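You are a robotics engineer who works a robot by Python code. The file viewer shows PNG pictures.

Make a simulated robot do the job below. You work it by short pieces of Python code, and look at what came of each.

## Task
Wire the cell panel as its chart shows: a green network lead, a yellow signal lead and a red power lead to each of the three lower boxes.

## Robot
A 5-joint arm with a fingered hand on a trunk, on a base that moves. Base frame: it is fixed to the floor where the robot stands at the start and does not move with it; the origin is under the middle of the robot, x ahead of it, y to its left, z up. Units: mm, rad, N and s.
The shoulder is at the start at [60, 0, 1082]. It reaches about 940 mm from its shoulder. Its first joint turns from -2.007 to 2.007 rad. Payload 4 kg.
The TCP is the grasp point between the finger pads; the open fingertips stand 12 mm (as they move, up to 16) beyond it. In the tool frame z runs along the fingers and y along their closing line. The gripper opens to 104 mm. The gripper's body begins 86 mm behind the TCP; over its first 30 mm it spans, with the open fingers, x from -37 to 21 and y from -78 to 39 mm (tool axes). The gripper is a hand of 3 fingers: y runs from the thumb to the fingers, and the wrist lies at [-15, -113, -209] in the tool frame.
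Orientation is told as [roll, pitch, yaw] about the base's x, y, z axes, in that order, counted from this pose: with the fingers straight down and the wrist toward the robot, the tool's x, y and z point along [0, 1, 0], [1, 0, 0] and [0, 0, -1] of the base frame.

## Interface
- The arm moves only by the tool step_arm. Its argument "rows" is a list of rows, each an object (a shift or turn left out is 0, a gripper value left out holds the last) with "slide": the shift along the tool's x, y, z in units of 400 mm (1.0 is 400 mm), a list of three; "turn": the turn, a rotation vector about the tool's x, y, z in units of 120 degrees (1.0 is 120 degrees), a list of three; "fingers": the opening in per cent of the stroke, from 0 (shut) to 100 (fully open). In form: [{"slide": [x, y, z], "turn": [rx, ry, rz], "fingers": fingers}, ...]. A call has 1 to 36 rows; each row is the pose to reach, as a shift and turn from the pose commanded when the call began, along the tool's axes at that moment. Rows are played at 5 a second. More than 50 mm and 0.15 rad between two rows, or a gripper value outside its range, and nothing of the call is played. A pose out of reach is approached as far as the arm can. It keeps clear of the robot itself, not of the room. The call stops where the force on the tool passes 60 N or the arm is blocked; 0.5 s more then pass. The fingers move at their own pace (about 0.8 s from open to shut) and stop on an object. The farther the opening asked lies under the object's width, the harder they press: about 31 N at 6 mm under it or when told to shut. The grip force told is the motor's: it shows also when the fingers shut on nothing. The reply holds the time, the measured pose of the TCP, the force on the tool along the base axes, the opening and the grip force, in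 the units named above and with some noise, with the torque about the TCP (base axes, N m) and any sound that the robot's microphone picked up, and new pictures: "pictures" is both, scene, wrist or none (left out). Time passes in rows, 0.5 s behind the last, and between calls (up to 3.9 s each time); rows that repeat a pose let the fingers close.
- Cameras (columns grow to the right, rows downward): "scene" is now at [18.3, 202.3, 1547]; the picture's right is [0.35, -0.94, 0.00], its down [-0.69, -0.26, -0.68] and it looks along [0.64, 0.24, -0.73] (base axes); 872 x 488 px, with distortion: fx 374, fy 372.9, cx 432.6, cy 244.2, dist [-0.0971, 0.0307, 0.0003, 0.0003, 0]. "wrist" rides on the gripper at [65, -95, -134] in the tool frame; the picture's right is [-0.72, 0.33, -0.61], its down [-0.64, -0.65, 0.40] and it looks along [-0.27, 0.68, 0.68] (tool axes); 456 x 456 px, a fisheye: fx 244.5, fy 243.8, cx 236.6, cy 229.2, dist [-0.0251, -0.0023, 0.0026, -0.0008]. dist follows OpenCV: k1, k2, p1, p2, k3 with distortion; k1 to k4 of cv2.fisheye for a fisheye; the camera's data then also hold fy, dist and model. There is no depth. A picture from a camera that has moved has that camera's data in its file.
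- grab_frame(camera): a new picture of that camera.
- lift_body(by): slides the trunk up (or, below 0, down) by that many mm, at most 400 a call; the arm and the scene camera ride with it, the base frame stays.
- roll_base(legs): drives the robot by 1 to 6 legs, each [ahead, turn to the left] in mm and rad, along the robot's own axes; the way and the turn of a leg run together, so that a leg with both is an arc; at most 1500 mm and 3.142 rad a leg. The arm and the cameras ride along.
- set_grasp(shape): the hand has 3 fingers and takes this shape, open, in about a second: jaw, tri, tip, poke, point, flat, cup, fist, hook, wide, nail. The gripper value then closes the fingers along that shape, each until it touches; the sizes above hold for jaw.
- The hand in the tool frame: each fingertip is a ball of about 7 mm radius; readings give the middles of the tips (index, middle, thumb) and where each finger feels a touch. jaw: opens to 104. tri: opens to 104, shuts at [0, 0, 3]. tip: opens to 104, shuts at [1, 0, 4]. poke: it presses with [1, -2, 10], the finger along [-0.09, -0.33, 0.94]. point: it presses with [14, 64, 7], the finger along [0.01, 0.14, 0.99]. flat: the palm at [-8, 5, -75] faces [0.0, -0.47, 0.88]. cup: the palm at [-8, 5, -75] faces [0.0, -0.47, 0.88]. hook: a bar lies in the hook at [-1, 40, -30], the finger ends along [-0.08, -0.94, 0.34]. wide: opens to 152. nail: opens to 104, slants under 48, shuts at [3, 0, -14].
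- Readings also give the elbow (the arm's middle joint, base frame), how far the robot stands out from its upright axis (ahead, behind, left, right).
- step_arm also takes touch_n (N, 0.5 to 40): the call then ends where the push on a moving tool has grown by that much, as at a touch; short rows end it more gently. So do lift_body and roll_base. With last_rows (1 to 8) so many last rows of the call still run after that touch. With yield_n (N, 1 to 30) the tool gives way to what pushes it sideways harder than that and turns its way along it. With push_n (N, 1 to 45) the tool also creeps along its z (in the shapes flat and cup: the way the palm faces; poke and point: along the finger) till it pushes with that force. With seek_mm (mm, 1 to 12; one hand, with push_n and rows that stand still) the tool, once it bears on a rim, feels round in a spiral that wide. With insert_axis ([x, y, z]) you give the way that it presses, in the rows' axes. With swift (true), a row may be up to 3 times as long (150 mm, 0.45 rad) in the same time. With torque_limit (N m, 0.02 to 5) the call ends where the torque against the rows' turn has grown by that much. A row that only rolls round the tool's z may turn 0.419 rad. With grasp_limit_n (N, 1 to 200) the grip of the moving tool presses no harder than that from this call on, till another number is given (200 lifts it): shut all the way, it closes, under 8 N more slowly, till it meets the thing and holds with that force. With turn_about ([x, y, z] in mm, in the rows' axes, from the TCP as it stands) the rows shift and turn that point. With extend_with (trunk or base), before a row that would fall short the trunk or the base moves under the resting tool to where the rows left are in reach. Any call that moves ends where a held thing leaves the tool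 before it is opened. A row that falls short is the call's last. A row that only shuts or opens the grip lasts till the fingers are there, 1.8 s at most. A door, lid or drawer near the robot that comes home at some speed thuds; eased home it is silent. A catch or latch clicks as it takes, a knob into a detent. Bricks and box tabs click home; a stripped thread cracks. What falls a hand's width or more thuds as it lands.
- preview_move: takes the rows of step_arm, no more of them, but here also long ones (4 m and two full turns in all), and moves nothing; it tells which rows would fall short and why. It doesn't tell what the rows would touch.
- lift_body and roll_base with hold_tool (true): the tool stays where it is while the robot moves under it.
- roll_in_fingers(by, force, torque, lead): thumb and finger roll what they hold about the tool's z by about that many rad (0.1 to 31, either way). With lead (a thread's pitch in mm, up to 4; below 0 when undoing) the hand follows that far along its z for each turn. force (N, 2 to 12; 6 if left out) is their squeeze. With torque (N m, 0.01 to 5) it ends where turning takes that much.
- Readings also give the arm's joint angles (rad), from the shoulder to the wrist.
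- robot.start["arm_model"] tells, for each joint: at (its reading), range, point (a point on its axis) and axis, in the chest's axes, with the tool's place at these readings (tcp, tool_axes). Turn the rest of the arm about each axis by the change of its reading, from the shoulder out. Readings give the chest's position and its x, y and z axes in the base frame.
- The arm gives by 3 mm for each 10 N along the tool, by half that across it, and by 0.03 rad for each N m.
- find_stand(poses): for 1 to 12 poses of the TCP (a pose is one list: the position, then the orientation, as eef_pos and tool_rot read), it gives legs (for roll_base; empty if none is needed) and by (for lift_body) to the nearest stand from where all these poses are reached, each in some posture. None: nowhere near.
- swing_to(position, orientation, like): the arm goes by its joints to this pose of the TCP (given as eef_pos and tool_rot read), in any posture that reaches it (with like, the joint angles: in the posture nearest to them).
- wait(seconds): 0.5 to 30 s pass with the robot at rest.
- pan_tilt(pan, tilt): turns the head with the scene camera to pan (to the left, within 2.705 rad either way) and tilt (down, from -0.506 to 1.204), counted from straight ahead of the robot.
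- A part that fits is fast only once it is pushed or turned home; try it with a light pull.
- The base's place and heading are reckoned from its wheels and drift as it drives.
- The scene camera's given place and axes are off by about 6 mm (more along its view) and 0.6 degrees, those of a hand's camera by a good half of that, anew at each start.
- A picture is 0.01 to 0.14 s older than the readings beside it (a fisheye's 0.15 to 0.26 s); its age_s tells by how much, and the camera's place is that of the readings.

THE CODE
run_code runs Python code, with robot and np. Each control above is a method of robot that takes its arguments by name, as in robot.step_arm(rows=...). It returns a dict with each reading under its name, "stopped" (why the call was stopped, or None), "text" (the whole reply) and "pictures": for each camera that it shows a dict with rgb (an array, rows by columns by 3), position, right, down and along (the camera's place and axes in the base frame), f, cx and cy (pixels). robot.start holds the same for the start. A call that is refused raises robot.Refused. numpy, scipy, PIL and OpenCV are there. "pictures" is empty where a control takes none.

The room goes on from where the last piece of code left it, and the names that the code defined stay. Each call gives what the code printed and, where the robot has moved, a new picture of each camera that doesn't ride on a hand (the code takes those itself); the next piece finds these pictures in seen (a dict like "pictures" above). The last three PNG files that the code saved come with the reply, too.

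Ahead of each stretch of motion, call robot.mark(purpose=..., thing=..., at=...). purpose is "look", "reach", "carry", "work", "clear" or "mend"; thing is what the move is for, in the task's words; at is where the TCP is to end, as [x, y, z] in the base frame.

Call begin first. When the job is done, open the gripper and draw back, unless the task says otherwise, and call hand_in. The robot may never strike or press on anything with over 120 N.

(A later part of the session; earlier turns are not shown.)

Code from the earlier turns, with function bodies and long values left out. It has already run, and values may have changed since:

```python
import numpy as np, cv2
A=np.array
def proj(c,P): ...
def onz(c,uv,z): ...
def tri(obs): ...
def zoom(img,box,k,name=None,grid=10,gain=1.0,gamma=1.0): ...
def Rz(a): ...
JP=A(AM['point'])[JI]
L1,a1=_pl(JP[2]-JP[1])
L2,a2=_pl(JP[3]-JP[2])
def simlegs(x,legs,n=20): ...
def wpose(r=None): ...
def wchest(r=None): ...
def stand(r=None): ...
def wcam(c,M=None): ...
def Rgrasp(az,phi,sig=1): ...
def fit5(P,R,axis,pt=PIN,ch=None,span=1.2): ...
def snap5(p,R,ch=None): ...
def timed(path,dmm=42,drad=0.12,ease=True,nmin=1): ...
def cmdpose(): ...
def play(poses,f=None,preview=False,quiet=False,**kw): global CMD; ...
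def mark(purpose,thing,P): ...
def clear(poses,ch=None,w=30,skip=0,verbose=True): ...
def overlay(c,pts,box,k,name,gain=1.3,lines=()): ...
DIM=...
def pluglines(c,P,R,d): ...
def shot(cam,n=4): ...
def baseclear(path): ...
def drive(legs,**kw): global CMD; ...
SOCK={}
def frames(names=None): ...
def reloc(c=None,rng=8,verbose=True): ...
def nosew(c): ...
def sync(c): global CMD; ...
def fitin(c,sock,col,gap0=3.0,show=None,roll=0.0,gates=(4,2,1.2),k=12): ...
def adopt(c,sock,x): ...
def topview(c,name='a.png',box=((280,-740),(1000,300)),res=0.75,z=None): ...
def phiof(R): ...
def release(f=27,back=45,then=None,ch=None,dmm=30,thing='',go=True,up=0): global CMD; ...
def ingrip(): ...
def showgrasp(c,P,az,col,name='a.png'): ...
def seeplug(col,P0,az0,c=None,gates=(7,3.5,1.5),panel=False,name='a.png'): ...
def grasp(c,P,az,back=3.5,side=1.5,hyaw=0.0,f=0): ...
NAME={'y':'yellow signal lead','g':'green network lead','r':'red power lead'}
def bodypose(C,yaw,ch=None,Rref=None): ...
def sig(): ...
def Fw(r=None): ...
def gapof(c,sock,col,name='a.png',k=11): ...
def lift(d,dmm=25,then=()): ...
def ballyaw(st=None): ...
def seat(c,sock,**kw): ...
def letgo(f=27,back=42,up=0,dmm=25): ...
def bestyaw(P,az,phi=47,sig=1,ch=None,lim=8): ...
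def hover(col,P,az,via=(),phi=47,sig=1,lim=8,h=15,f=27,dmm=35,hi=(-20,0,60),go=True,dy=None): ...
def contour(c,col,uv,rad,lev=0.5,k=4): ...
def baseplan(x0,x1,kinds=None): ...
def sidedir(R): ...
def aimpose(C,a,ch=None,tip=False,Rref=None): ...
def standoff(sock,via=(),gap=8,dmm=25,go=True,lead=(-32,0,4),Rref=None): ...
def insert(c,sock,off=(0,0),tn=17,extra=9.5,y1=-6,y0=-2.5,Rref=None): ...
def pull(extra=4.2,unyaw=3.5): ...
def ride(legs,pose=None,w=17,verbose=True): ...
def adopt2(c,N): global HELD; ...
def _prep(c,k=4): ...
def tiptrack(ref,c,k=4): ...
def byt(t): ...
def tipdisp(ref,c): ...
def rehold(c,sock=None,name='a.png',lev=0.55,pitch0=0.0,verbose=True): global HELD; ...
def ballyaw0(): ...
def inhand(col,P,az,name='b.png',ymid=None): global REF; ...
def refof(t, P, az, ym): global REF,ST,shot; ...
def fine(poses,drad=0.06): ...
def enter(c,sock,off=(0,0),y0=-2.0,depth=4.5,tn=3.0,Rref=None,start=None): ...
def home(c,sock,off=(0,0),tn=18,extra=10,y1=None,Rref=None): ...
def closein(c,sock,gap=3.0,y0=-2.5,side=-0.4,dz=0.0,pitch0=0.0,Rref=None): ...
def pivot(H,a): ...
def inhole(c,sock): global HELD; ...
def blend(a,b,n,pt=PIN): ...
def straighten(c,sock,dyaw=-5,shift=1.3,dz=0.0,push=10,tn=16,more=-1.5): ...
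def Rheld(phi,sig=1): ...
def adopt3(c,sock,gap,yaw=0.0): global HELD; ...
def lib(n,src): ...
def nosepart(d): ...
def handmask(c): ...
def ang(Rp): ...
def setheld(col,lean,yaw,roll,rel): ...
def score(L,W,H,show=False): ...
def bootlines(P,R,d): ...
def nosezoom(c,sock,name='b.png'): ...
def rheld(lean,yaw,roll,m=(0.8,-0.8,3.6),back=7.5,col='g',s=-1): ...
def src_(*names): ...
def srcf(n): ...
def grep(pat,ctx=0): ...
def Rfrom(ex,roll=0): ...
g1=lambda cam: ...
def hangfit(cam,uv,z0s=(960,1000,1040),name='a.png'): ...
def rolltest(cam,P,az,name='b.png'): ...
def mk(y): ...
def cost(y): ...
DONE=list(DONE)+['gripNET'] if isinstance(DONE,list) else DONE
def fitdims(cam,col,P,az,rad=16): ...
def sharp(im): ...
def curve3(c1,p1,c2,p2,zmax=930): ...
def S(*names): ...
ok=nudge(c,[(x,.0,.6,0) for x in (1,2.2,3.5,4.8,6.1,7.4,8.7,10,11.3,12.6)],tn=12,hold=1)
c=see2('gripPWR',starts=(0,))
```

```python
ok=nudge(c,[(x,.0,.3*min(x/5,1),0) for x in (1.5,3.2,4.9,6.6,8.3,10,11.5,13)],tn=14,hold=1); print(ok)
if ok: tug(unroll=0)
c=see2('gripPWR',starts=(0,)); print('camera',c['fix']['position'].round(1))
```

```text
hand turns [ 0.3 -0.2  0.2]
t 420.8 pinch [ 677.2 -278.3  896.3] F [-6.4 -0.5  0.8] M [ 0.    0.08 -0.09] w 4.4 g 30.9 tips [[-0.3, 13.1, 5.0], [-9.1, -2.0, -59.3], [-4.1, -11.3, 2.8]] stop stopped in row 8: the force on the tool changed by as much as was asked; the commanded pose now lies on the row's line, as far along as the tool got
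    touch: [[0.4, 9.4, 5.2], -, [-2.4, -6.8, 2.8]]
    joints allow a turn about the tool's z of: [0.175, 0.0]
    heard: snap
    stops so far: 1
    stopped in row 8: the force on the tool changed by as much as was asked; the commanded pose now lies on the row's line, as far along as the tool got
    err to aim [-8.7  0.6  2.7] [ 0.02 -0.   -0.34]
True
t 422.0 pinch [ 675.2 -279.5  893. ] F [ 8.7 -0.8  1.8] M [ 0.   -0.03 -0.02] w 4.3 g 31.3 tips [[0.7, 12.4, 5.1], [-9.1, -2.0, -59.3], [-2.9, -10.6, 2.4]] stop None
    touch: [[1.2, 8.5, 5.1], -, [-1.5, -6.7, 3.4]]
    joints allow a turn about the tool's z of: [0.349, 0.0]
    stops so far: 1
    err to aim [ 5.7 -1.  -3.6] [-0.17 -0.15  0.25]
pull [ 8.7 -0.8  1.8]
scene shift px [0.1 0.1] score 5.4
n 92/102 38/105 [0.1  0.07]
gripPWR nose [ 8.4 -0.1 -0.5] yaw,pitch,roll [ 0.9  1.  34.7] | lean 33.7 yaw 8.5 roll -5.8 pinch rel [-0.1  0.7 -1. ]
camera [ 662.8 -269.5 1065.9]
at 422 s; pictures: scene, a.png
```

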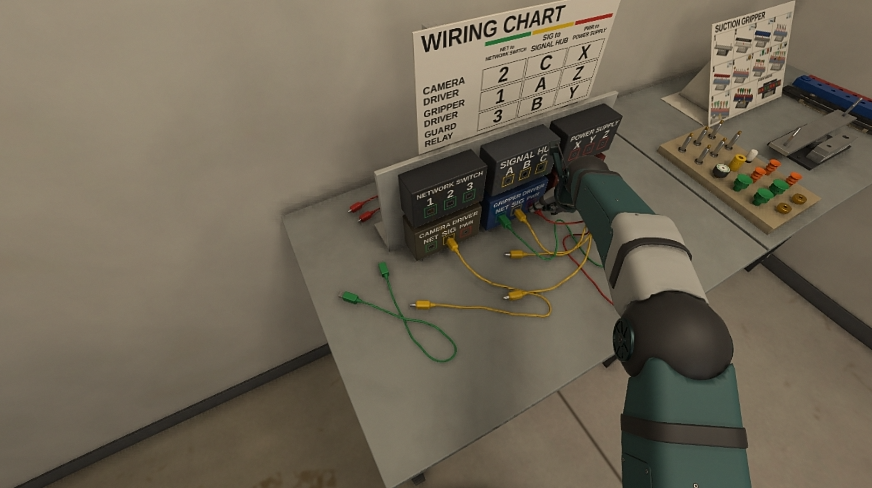

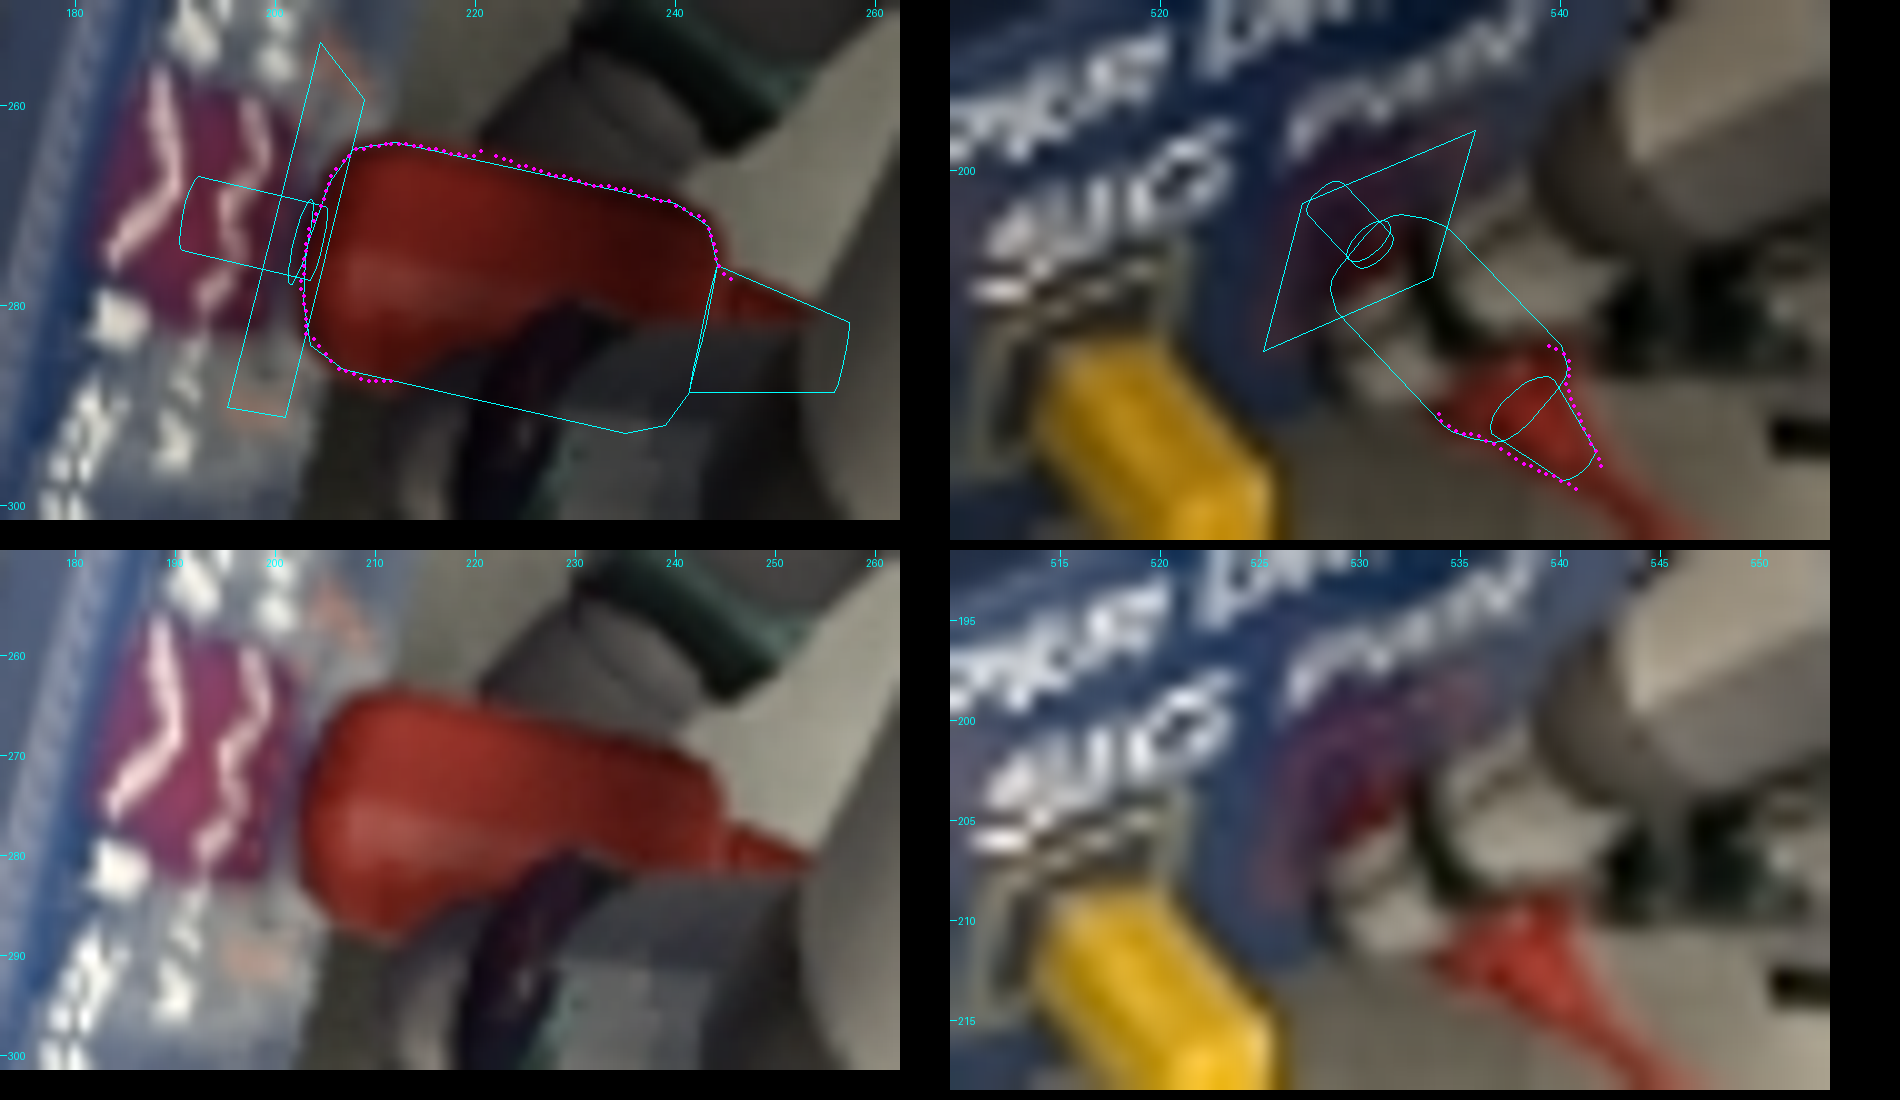

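```python
DONE.append('gripPWR') if isinstance(DONE,list) else DONE.add('gripPWR') if isinstance(DONE,set) else DONE.update(gripPWR='R1'); print(DONE)
print([l for l in ST['text'].split('\n') if 'stands out' in l or 'trunk' in l or 'chest' in l], L1,L2, LEGS)
res=[]
for nm,P in (('a',A([868,-526,859.])),('b',A([910,-532,859.]))):
  for su in (70,100,130):
    for sv in range(-700,-1151,-50):
      for off in (0,-8,-16):
        for hd in (0,):
            ch=(A([su-60.,sv,wchest()[0][2]]),Rz(0))
            ch=(A([su,sv,0.])-Rz(0)@JP[1]*[1,1,0]+[0,0,wchest()[0][2]],Rz(0))
            Rg=Rgrasp(np.radians(80+off),np.radians(45),1); g=fit5(P,Rg,Rg[:,1],ch=ch,span=.6)
            if g is None: continue
            b,qm,rm=clear([g[:2]],ch=ch,w=27,verbose=False); m=min(v[0] for k,v in b.items() if k not in ('table','foot'))
            if rm<.985 and m>5: print(nm,su,sv,off,'phi %.0f'%leanof(g[1],1),'reach %.3f qm %.2f'%(rm,qm),{k:v[0] for k,v in b.items() if v[0]<35})
```

```text
['camSIG', 'gripSIG', 'guardSIG', 'guardNET', 'gripNET', 'gripPWR']
['trunk travel left (down, up): [-593.0, 397.0]', 'stands out: [521.0, 286.0, 684.0, 326.0]', 'chest position: [-135.2, 142.6, 1079.5]', 'chest axes: [[0.659, -0.7522, 0.0], [0.7522, 0.659, -0.001], [0.0008, 0.0007, 1.0]]'] 341.42916936689386 356.5152014846162 {'legL': ([378, 193], [416, 231]), 'legR': ([372, -800], [412, -665]), 'legLb': ([885, 193], [925, 231]), 'barL': ([400, 197], [900, 227]), 'barR': ([400, -790], [900, -670]), 'wall': ([975, -3000], [1100, 3000])}
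a 70 -900 -16 phi 58 reach 0.967 qm 0.70 {'table': 1.8, 'plate': 9.1, 'foot': 4.6}
a 100 -900 -16 phi 61 reach 0.925 qm 0.96 {'table': 1.8, 'plate': 14.3, 'foot': 3.9}
a 130 -900 -16 phi 64 reach 0.885 qm 1.15 {'table': 0.2, 'plate': 20.6, 'foot': 3.1}
a 130 -950 -8 phi 49 reach 0.939 qm 0.88 {'table': 1.9, 'plate': 5.9, 'foot': 6.6}
a 130 -1000 -8 phi 57 reach 0.962 qm 0.73 {'table': 1.9, 'plate': 22.9, 'foot': 6.6, 'board': 28.8}
b 100 -700 -8 phi 23 reach 0.977 qm 0.61 {'table': 2.3, 'plate': 17.8, 'wall': 34.8}
b 100 -700 -16 phi 32 reach 0.950 qm 0.82 {'table': 2.2, 'plate': 21.4}
b 100 -750 -8 phi 26 reach 0.983 qm 0.55 {'table': 2.2, 'plate': 27.7}
b 100 -750 -16 phi 37 reach 0.953 qm 0.80 {'table': 2.1, 'plate': 32.3}
b 100 -800 -16 phi 42 reach 0.959 qm 0.76 {'table': 2.0, 'plate': 26.4}
b 100 -850 -16 phi 48 reach 0.968 qm 0.69 {'table': 2.0, 'plate': 23.0}
b 100 -900 -16 phi 56 reach 0.981 qm 0.57 {'table': 1.9, 'plate': 25.6}
b 130 -700 0 phi 16 reach 0.954 qm 0.79 {'table': 2.3, 'plate': 18.1, 'wall': 30.6}
b 130 -700 -8 phi 23 reach 0.934 qm 0.91 {'table': 2.3, 'plate': 18.7, 'wall': 34.9}
b 130 -700 -16 phi 32 reach 0.907 qm 1.05 {'table': 2.2, 'plate': 22.6}
b 130 -750 0 phi 19 reach 0.963 qm 0.72 {'table': 2.3, 'plate': 26.8, 'wall': 31.1}
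b 130 -750 -8 phi 27 reach 0.940 qm 0.88 {'table': 2.2, 'plate': 29.1}
b 130 -750 -16 phi 37 reach 0.909 qm 1.04 {'table': 2.1, 'plate': 31.5}
b 130 -800 0 phi 22 reach 0.975 qm 0.62 {'table': 2.3, 'wall': 31.5}
b 130 -800 -8 phi 31 reach 0.949 qm 0.82 {'table': 2.2}
b 130 -800 -16 phi 43 reach 0.916 qm 1.01 {'table': 2.0, 'plate': 25.5}
b 130 -850 -8 phi 35 reach 0.961 qm 0.74 {'table': 2.1, 'plate': 32.3}
b 130 -850 -16 phi 50 reach 0.925 qm 0.96 {'table': 1.9, 'plate': 23.0}
b 130 -900 -8 phi 40 reach 0.977 qm 0.61 {'table': 2.1, 'plate': 30.3}
b 130 -900 -16 phi 59 reach 0.940 qm 0.88 {'table': 1.8, 'plate': 27.5, 'foot': 34.5}
b 130 -950 -16 phi 72 reach 0.964 qm 0.72 {'table': -3.8, 'foot': 31.0, 'board': 5.4}
at 422 s; pictures: none, as the robot has not moved
```

```python
sync(c); p,R=cmdpose()
kt=rel5(-0.35,500,1150,45,0.6); b1=snap5(p-R[:,2]*14+[-2,0,2],R); b2=snap5(p-R[:,2]*40+[-14,0,6],R)
pa=timed(path5([key5(b1),key5(b2),(560,-250,1030,52,1.1),kt],start=snap5(p,R)),dmm=42,drad=.13); clear(pa[1:],w=27); print(len(pa))
legs=[[905,-0.10],[140,1.69]]; ride(legs,pose=pa[-1],w=27)
print(baseclear(simlegs(stand(),legs,10)[:-4]))
```

```text
clear {'table': (56.3, 0, 0), 'boxes': (30.8, 0, 1)} qmargin 0.20 reach 0.928
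17
ride {} tool ends [ 562. -640. 1153.] stand [  33. -812.] 0.2 {'legL': 42, 'legR': 13, 'barL': 64, 'barR': 41, 'edge': 293}
{'legL': 42, 'legR': 65, 'barL': 64, 'barR': 93, 'edge': 316}
at 422 s; pictures: none, as the robot has not moved
```

```python
e=snap5(p+[5.0,0,0],R)
mark('clear',NAME['r'],pa[-1][0])
play([e,e]+[snap5(a+A([5.,0,0])*max(0,1-i/3),b) for i,(a,b) in enumerate(pa)],f=[0,27]+[27]*len(pa),grasp_limit_n=200)
cs=shot('scene',n=6); cf=scenefix(cs,'gripPWR'); uv=proj(cf,SOCK['gripPWR'])
I=overlay(cf,[],(uv[0]-40,uv[1]-20,uv[0]+50,uv[1]+50),12,'a.png',lines=pluglines(cf,SOCK['gripPWR']-[14,0,0],Rfrom(A([1.,0,0]),30),DIM['r']),gain=1.6)
legs=[[850,-0.085],[150,1.675]]; ride(legs,w=27)
```

```text
t 427.8 pinch [ 165.5 -350.1 1152.1] F [0.1 0.2 0.5] M [-0.02 -0.02  0.02] w 28.4 g 0.1 tips [[0.3, 20.8, 3.9], [-8.7, -3.8, -47.1], [-0.4, -22.0, 3.3]] stop None
    joints allow a turn about the tool's z of: [0.0, 0.0]
    stops so far: 1
    err to aim [-7.4 -1.4  2.1] [ 0.21  0.31 -0.33]
scene shift px [0.1 0. ] score 6.9
ride {} tool ends [ 578. -599. 1155.] stand [  49. -764.] 0.2 {'legL': 44, 'legR': -3, 'barL': 66, 'barR': 25, 'edge': 277}
at 428 s; pictures: scene, a.png
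```

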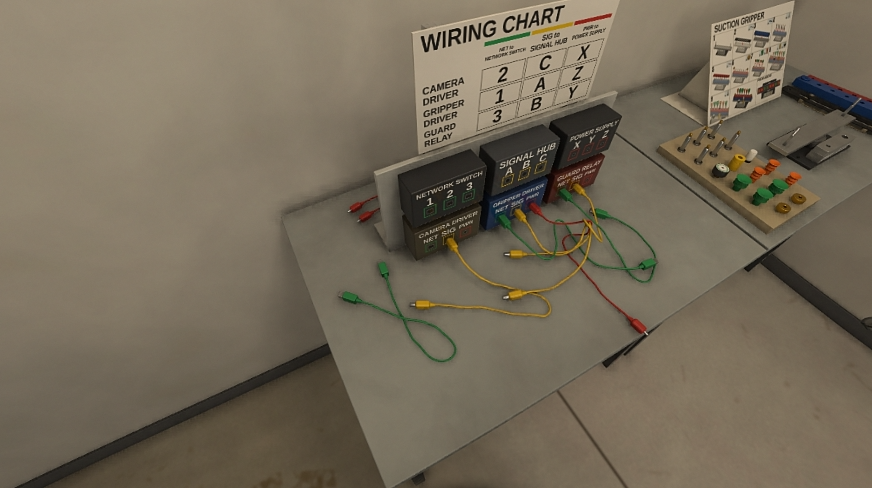

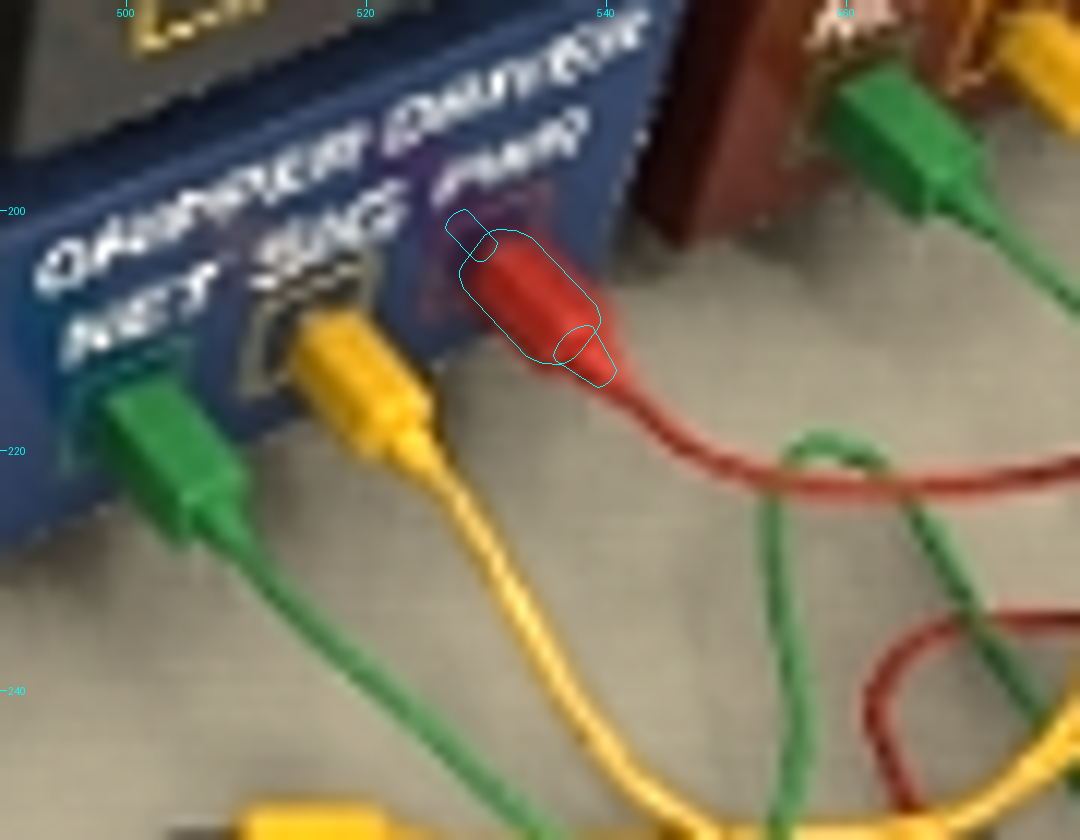

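```python
mark('reach',NAME['r'],A([910,-532,859.]))
drive([[850,-0.085],[145,1.675]])
cs=look(0.30,0.72,n=6); w_=wcam(cs)
overlay(w_,[seatedpt(s) for s in DONE]+[A([910,-532,857.]),A([868,-526,857.])],(0,0,872,488),2,'a.png',lines=frames())
```

```text
t 436.4 pinch [ 569.1 -606.4 1152.6] F [-0.6 -0.5  0. ] M [ 0.   -0.04  0.  ] w 28.4 g 0.0 tips [[0.3, 20.8, 3.9], [-8.7, -3.8, -47.1], [-0.4, -22.0, 3.3]] stop None
    stops so far: 1
stand [  34.914 -758.095   -0.025] wanted [  45.74  -760.784    0.004]
at 438 s; pictures: scene, a.png
```

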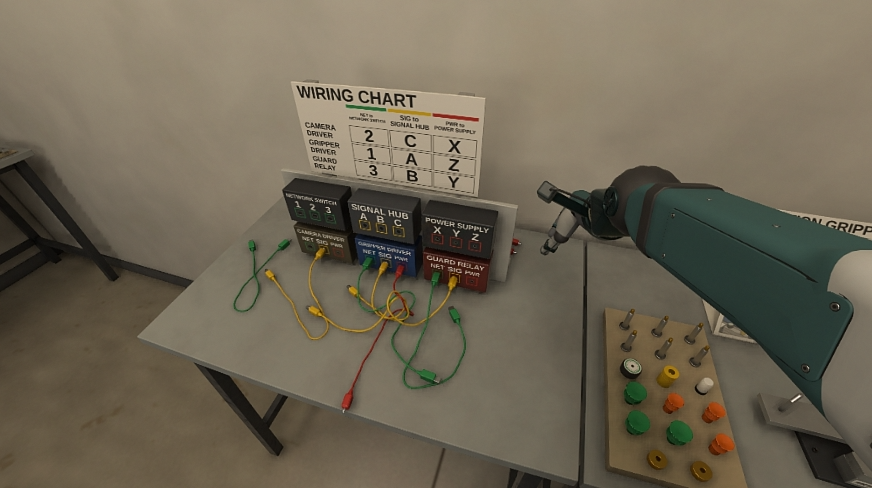

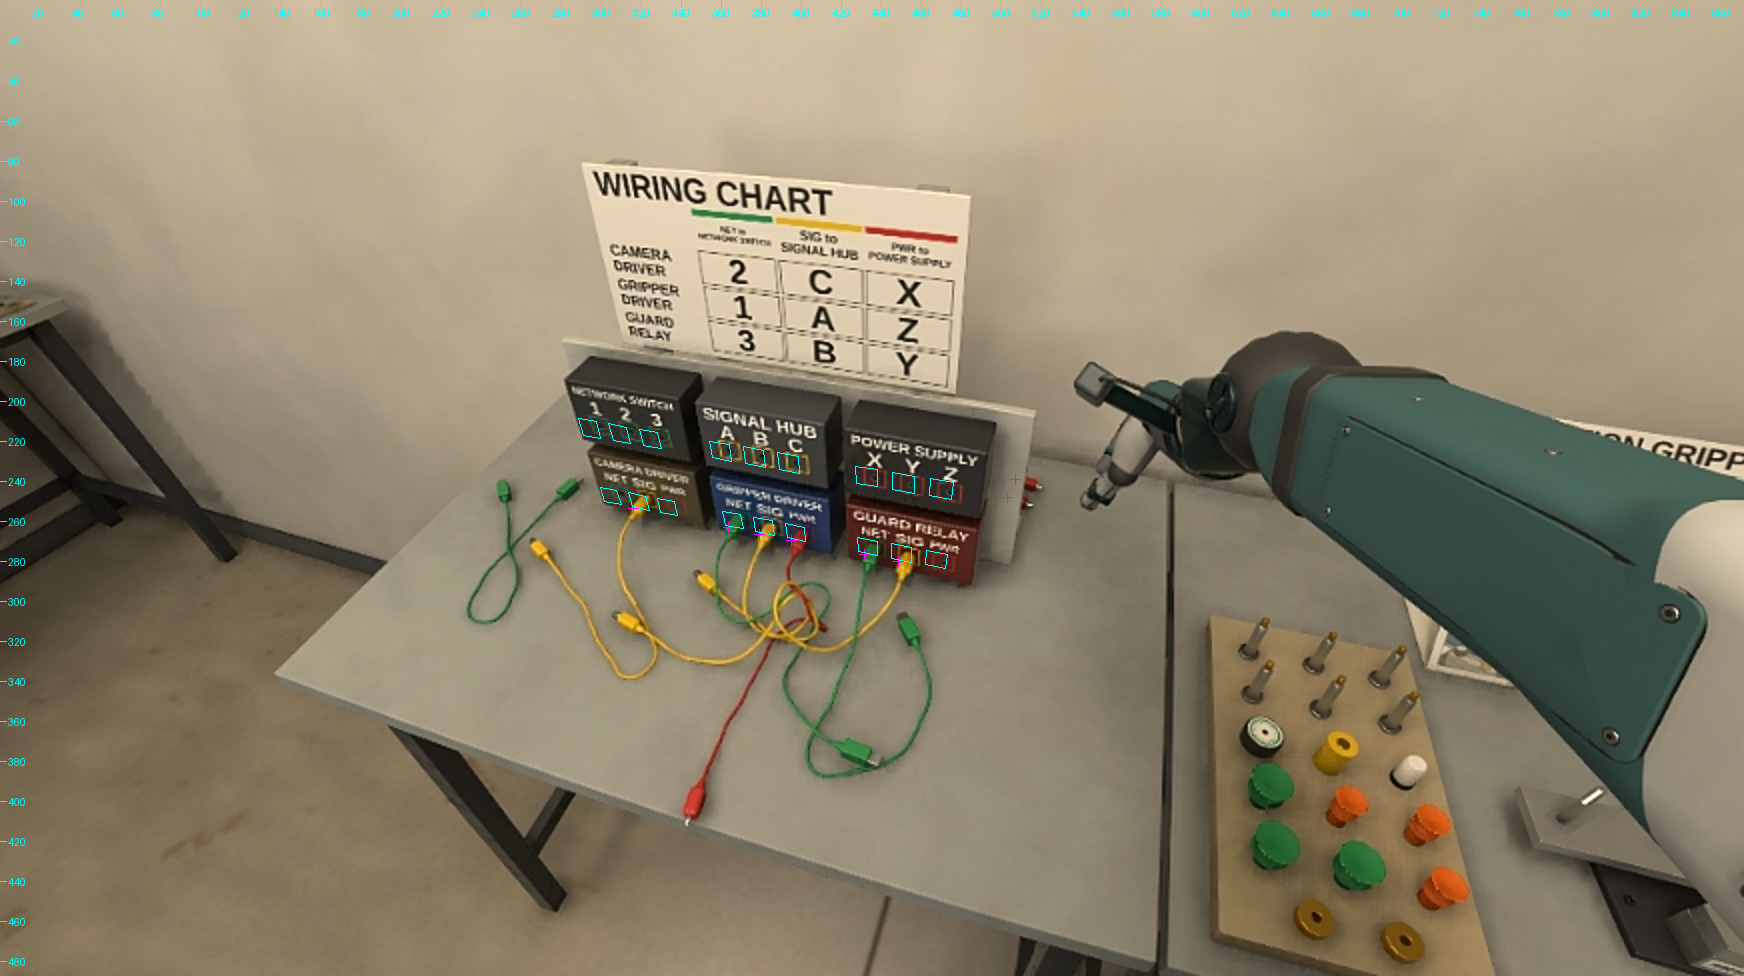

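```python
c=reloc(rng=22); c=reloc(rng=0); print(stand())
cs=shot('scene',n=8); cf=scenefix(cs,'guardSIG')
zoom(cf,(490,220,540,270),20,'a.png',5,gain=1.6)
overlay(c['fix'],[A([910,-532,857.]),A([868,-526,857.])],(0,0,456,456),2.5 if False else 3,'b.png',lines=frames())
print(proj(cf,A([[910,-532,857.],[868,-526,857.]])),proj(c['fix'],A([[910,-532,857.],[868,-526,857.]])))
```

```text
panel n 32 med px 0.07 shift [-3.8  5.9 -0. ] rot [-0.03 -0.01 -0.13] sd [ 5.25  2.49 30.  ]
panel n 31 med px 0.06 shift [-0.4  0.4 -0. ] rot [-0.03 -0.01 -0.09] sd [ 5.2   2.49 30.  ]
[  30.021 -750.198   -0.031]
scene shift px [1.6 1.3] score 7.3
[[510.749 240.126]
 [506.791 249.141]] [[187.061 215.349]
 [180.423 226.271]]
at 438 s; pictures: a.png, b.png
```

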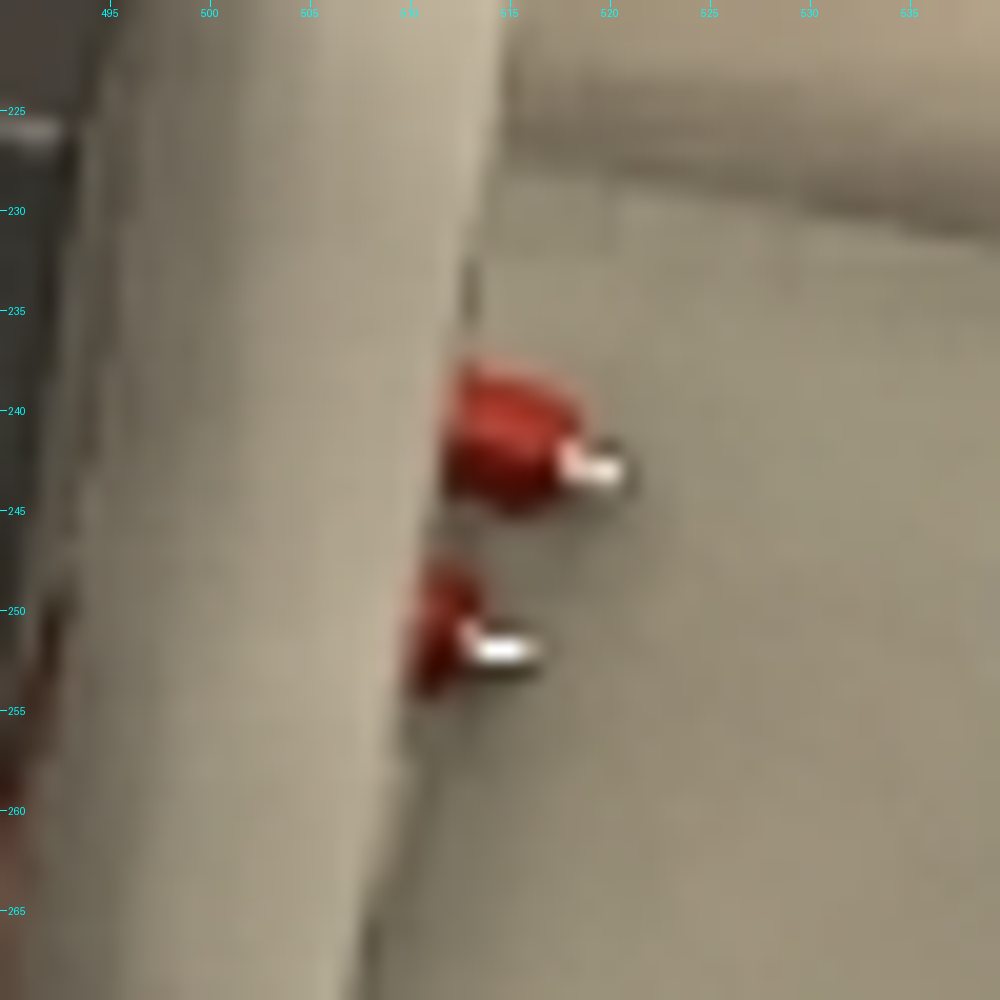

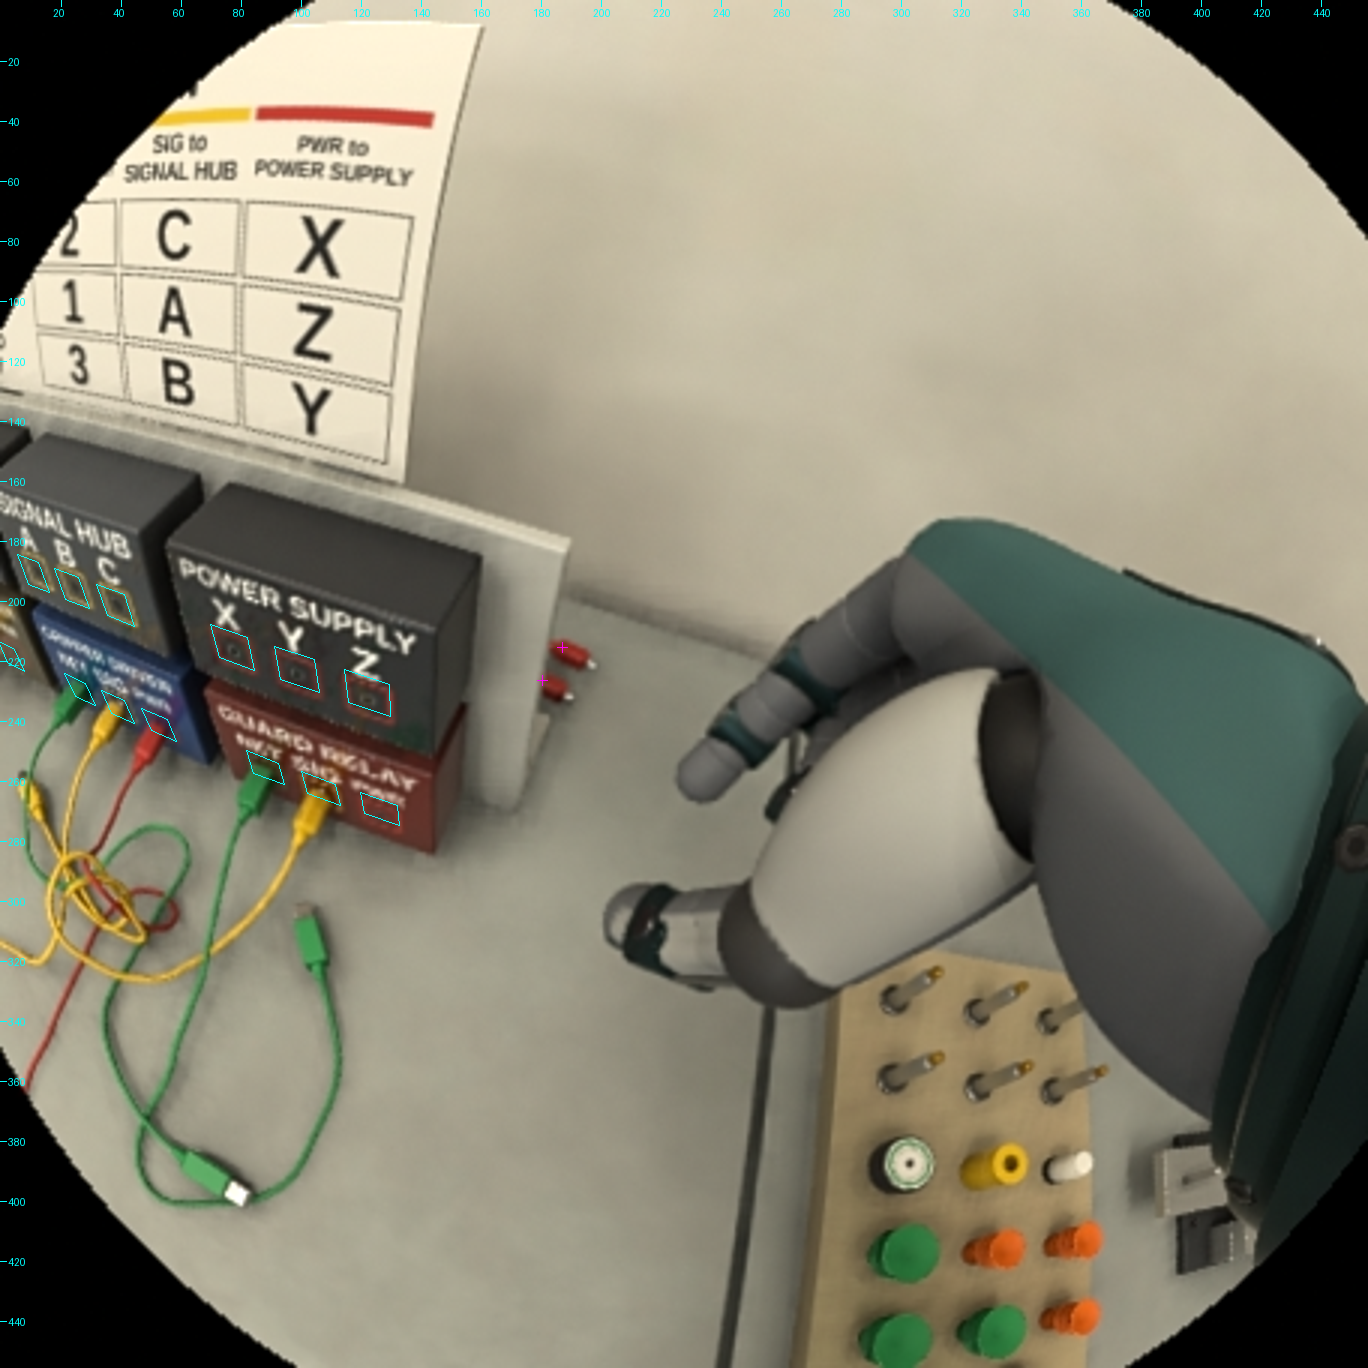

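```python
lib(58,'''
def bothloc(cams,rng=24,apply=True):
    """planar correction of the base->world map that best lays the socket frames on the pictures"""
    P=fpts(); ws=[wcam(c) for c in cams]; s0=np.r_[stand()[:2],0]; piv=A([691,-236,0.]); data=[]
    for w in ws:
        ch=chroma(np.asarray(w['rgb'],np.float32)); hp=np.clip(ch-cv2.GaussianBlur(ch,(0,0),2.5),-20,20); ok=inview(w,proj(w,P))&((P-w['position'])@w['along']>20)
        data.append((w,[cv2.GaussianBlur(hp,(0,0),s) for s in (1.0,.4)],ok))
    def sc(x,lv):
        Pm=(P-piv)@Rz(x[2]/300).T+piv+[x[0],x[1],0]; t=0
        for w,hp,ok in data:
            if ok.sum()>20: t+=samp(hp[lv],proj(w,Pm[ok]))[np.arange(ok.sum()),FC[ok]].mean()
        return t
    g=np.arange(-rng,rng+1,3.); best=max(([a,b,t] for a in g for b in g for t in (-6,0,6)),key=lambda x:sc(x,0))
    for lv in (0,1): best=minimize(lambda x:-sc(x,lv)+(x[2]/15)**2,best,method='Nelder-Mead',options=dict(initial_simplex=A(best)+np.r_[np.zeros((1,3)),np.eye(3)*2],xatol=.05)).x
    Rd=Rz(-best[2]/300); print('panel seen off by',best[:2].round(1),'turn %.2f'%np.degrees(best[2]/300),'score %.1f'%sc(best,1))
    if apply:
        setloc(Rd@MR,Rd@(Mt-piv-[best[0],best[1],0])+piv)
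        for c in cams:
            c['M']=(MR.copy(),Mt.copy())
            if c['model']=='fisheye': c['fix']=wcam(c); c['tool']=cpose(c)
    print('stand',stand().round(3))
''')
bothloc([c,cs]); cf=scenefix(cs,'guardSIG')
Pb=tri([(cf,A([520.5,243.2])),(c['fix'],A([197.8,221.6]))]); Pa=tri([(cf,A([516.5,252.2])),(c['fix'],A([190.5,232.4]))]); print(Pb,Pa)
for cam,a,b in ((cf,[520.5,243.2],[516.5,252.2]),(c['fix'],[197.8,221.6],[190.5,232.4])): print(onz(cam,A(a),857.4).round(1),onz(cam,A(b),857.4).round(1))
overlay(c['fix'],[A([910,-532,857.]),A([868,-526,857.])],(0,150,240,300),6,'b.png',lines=frames())
```

```text
panel seen off by [ 1.7 -3.5] turn -1.52 score 15.4
stand [  42.113 -764.101   -0.005]
scene shift px [0.4 0.4] score 8.7
(array([ 896.463, -554.784,  866.666]), [array([-0.2, -0.2]), array([0.2, 0.2])]) (array([ 853.962, -548.146,  868.482]), [array([-0.5, -0.4]), array([0.5, 0.5])])
[ 906.9 -555.3  857.4] [ 865.5 -549.4  857.4]
[ 906.  -553.7  857.4] [ 864.6 -545.9  857.4]
at 438 s; pictures: b.png
```

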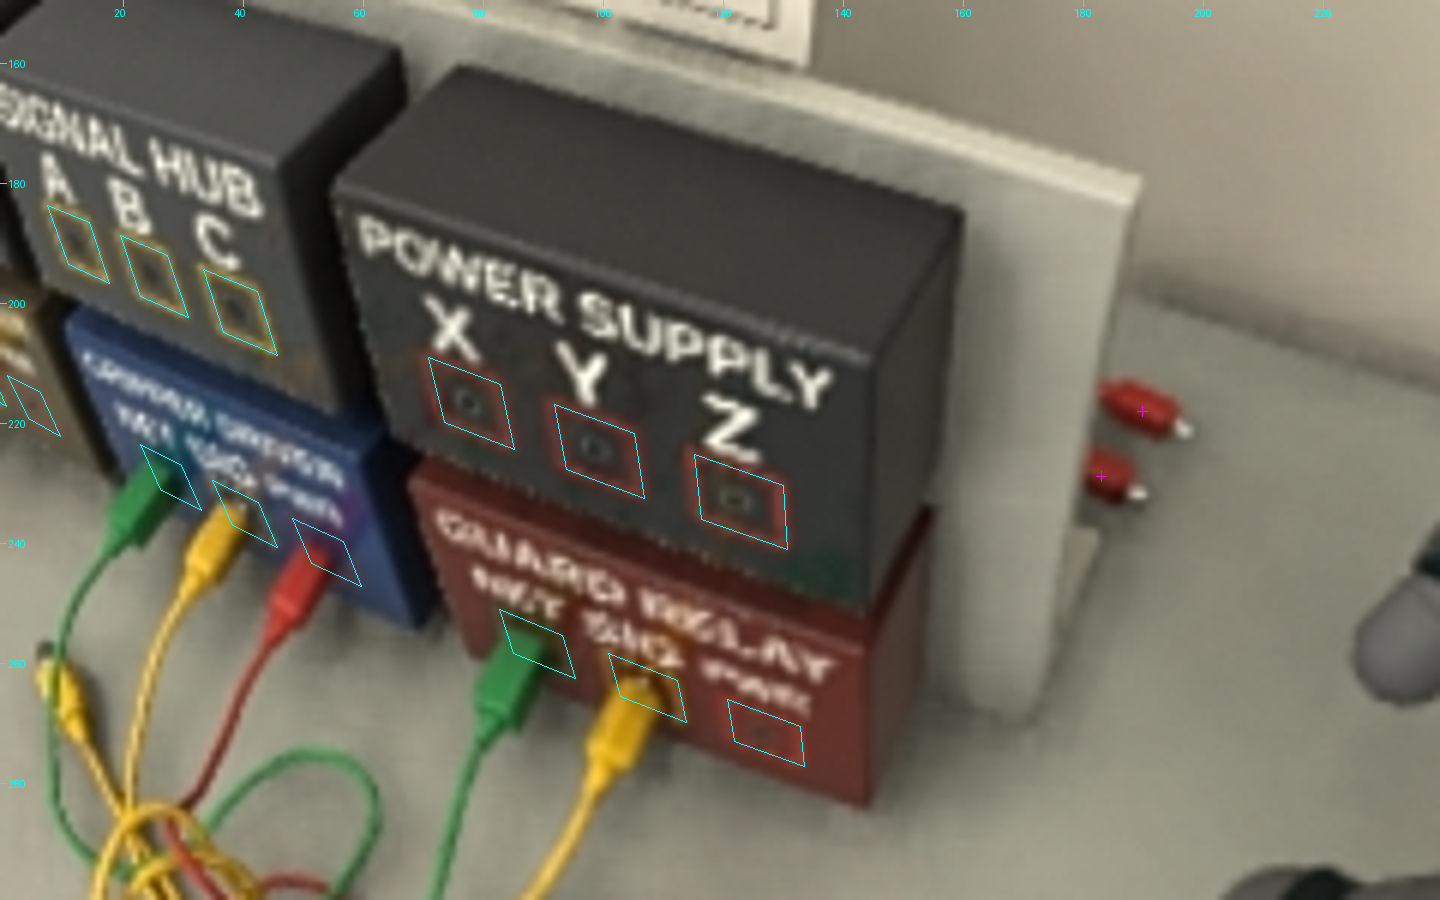

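```python
PB=A([910,-531.5,857.4])
for off in (-8,-11,-14,-17):
    Rg=Rgrasp(np.radians(81+off),np.radians(35),1); g=fit5(PB+[0,0,1.5],Rg,Rg[:,1],span=.6)
    b,qm,rm=clear([g[:2]],w=27,verbose=False); print(off,'phi %.0f'%leanof(g[1],1),'reach %.3f qm %.2f'%(rm,qm),{k:v[0] for k,v in b.items() if v[0]<60},key5(g[:2]).round(2))
Rg=Rgrasp(np.radians(81-12),np.radians(35),1); g=fit5(PB+[0,0,1.5],Rg,Rg[:,1],span=.6); k=key5(g[:2]); print(key5().round(2))
pa=timed(path5([(760,-640,1030,45,.6),k+[-22,-50,75,0,0],k+[0,-2,20,0,0]]),dmm=42); clear(pa,w=27); print(len(pa)); play(pa,preview=True)
```

```text
-8 phi 26 reach 0.986 qm 0.52 {'table': 2.1, 'boxes': 52.4, 'plate': 29.9, 'chart': 55.0, 'foot': 41.2, 'wall': 35.2} [ 910.   -531.5   858.9    45.62    0.69]
-11 phi 30 reach 0.975 qm 0.63 {'table': 2.1, 'boxes': 52.0, 'plate': 31.6, 'chart': 57.6, 'foot': 40.5, 'wall': 37.7} [ 910.   -531.5   858.9    43.78    0.76]
-14 phi 34 reach 0.964 qm 0.72 {'table': 2.0, 'boxes': 51.1, 'plate': 34.1, 'foot': 39.7, 'wall': 40.3} [ 910.   -531.5   858.9    41.55    0.84]
-17 phi 38 reach 0.951 qm 0.81 {'table': 2.0, 'boxes': 49.8, 'plate': 30.5, 'foot': 38.7, 'wall': 42.1} [ 910.   -531.5   858.9    38.84    0.92]
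[ 572.85 -600.68 1152.55   45.24    0.59]
clear {'table': (22.1, 13, 1), 'boxes': (52.4, 13, 17), 'plate': (26.9, 10, 17), 'foot': (51.6, 13, 3), 'wall': (38.6, 13, 4)} qmargin 0.23 reach 0.969
14
14 rows; every row is in reach
at 438 s; pictures: scene
```

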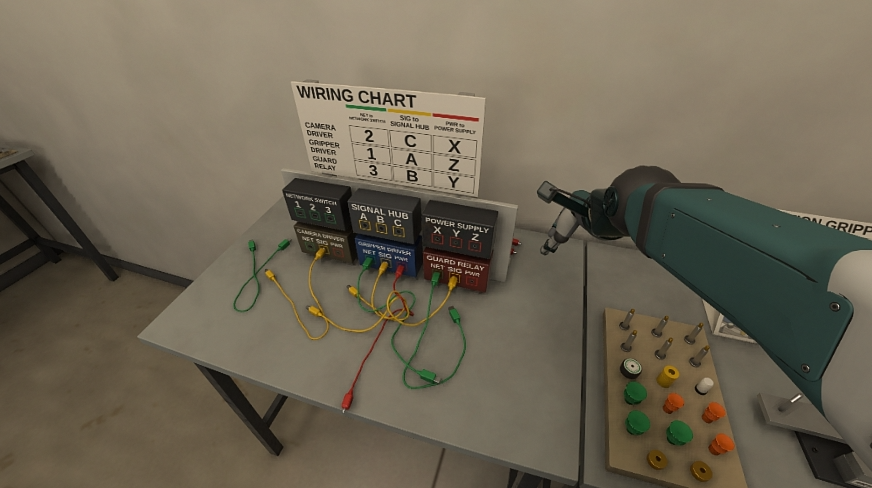

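```python
pa=timed(path5([(770,-665,1030,45,.6),k+[-14,-62,78,0,0],k+[0,-2,20,0,0]]),dmm=42); clear(pa,w=27)
mark('reach',NAME['r'],PB); play(pa,f=27,touch_n=None)
c,P,az=seeplug('r',PB,-99)
zoom(c['fix'],(0,0,456,456),2.5 if 0 else 3,'b.png',20,gain=1.3)
```

```text
clear {'table': (22.1, 14, 1), 'boxes': (52.4, 14, 17), 'plate': (34.0, 14, 16), 'foot': (51.6, 14, 3), 'wall': (38.6, 14, 4)} qmargin 0.23 reach 0.969
t 442.0 pinch [ 910.1 -530.2  879.1] F [-0.1  0.2 -0.7] M [-0.01 -0.    0.  ] w 28.4 g 0.0 tips [[0.3, 20.8, 3.9], [-8.7, -3.8, -47.1], [-0.4, -22.0, 3.3]] stop None
    joints allow a turn about the tool's z of: [0.0, 0.0]
    stops so far: 1
    err to aim [0.1 3.3 0.2] [ 0.2  -0.01  0.07]
plug [ 908.6 -533.   857.4] az -100.6 n 87 e 0.20 pinch rel [-3.9  0.4 21.7] phi 31.4 hand az 69.0
at 442 s; pictures: scene, a.png, b.png
```

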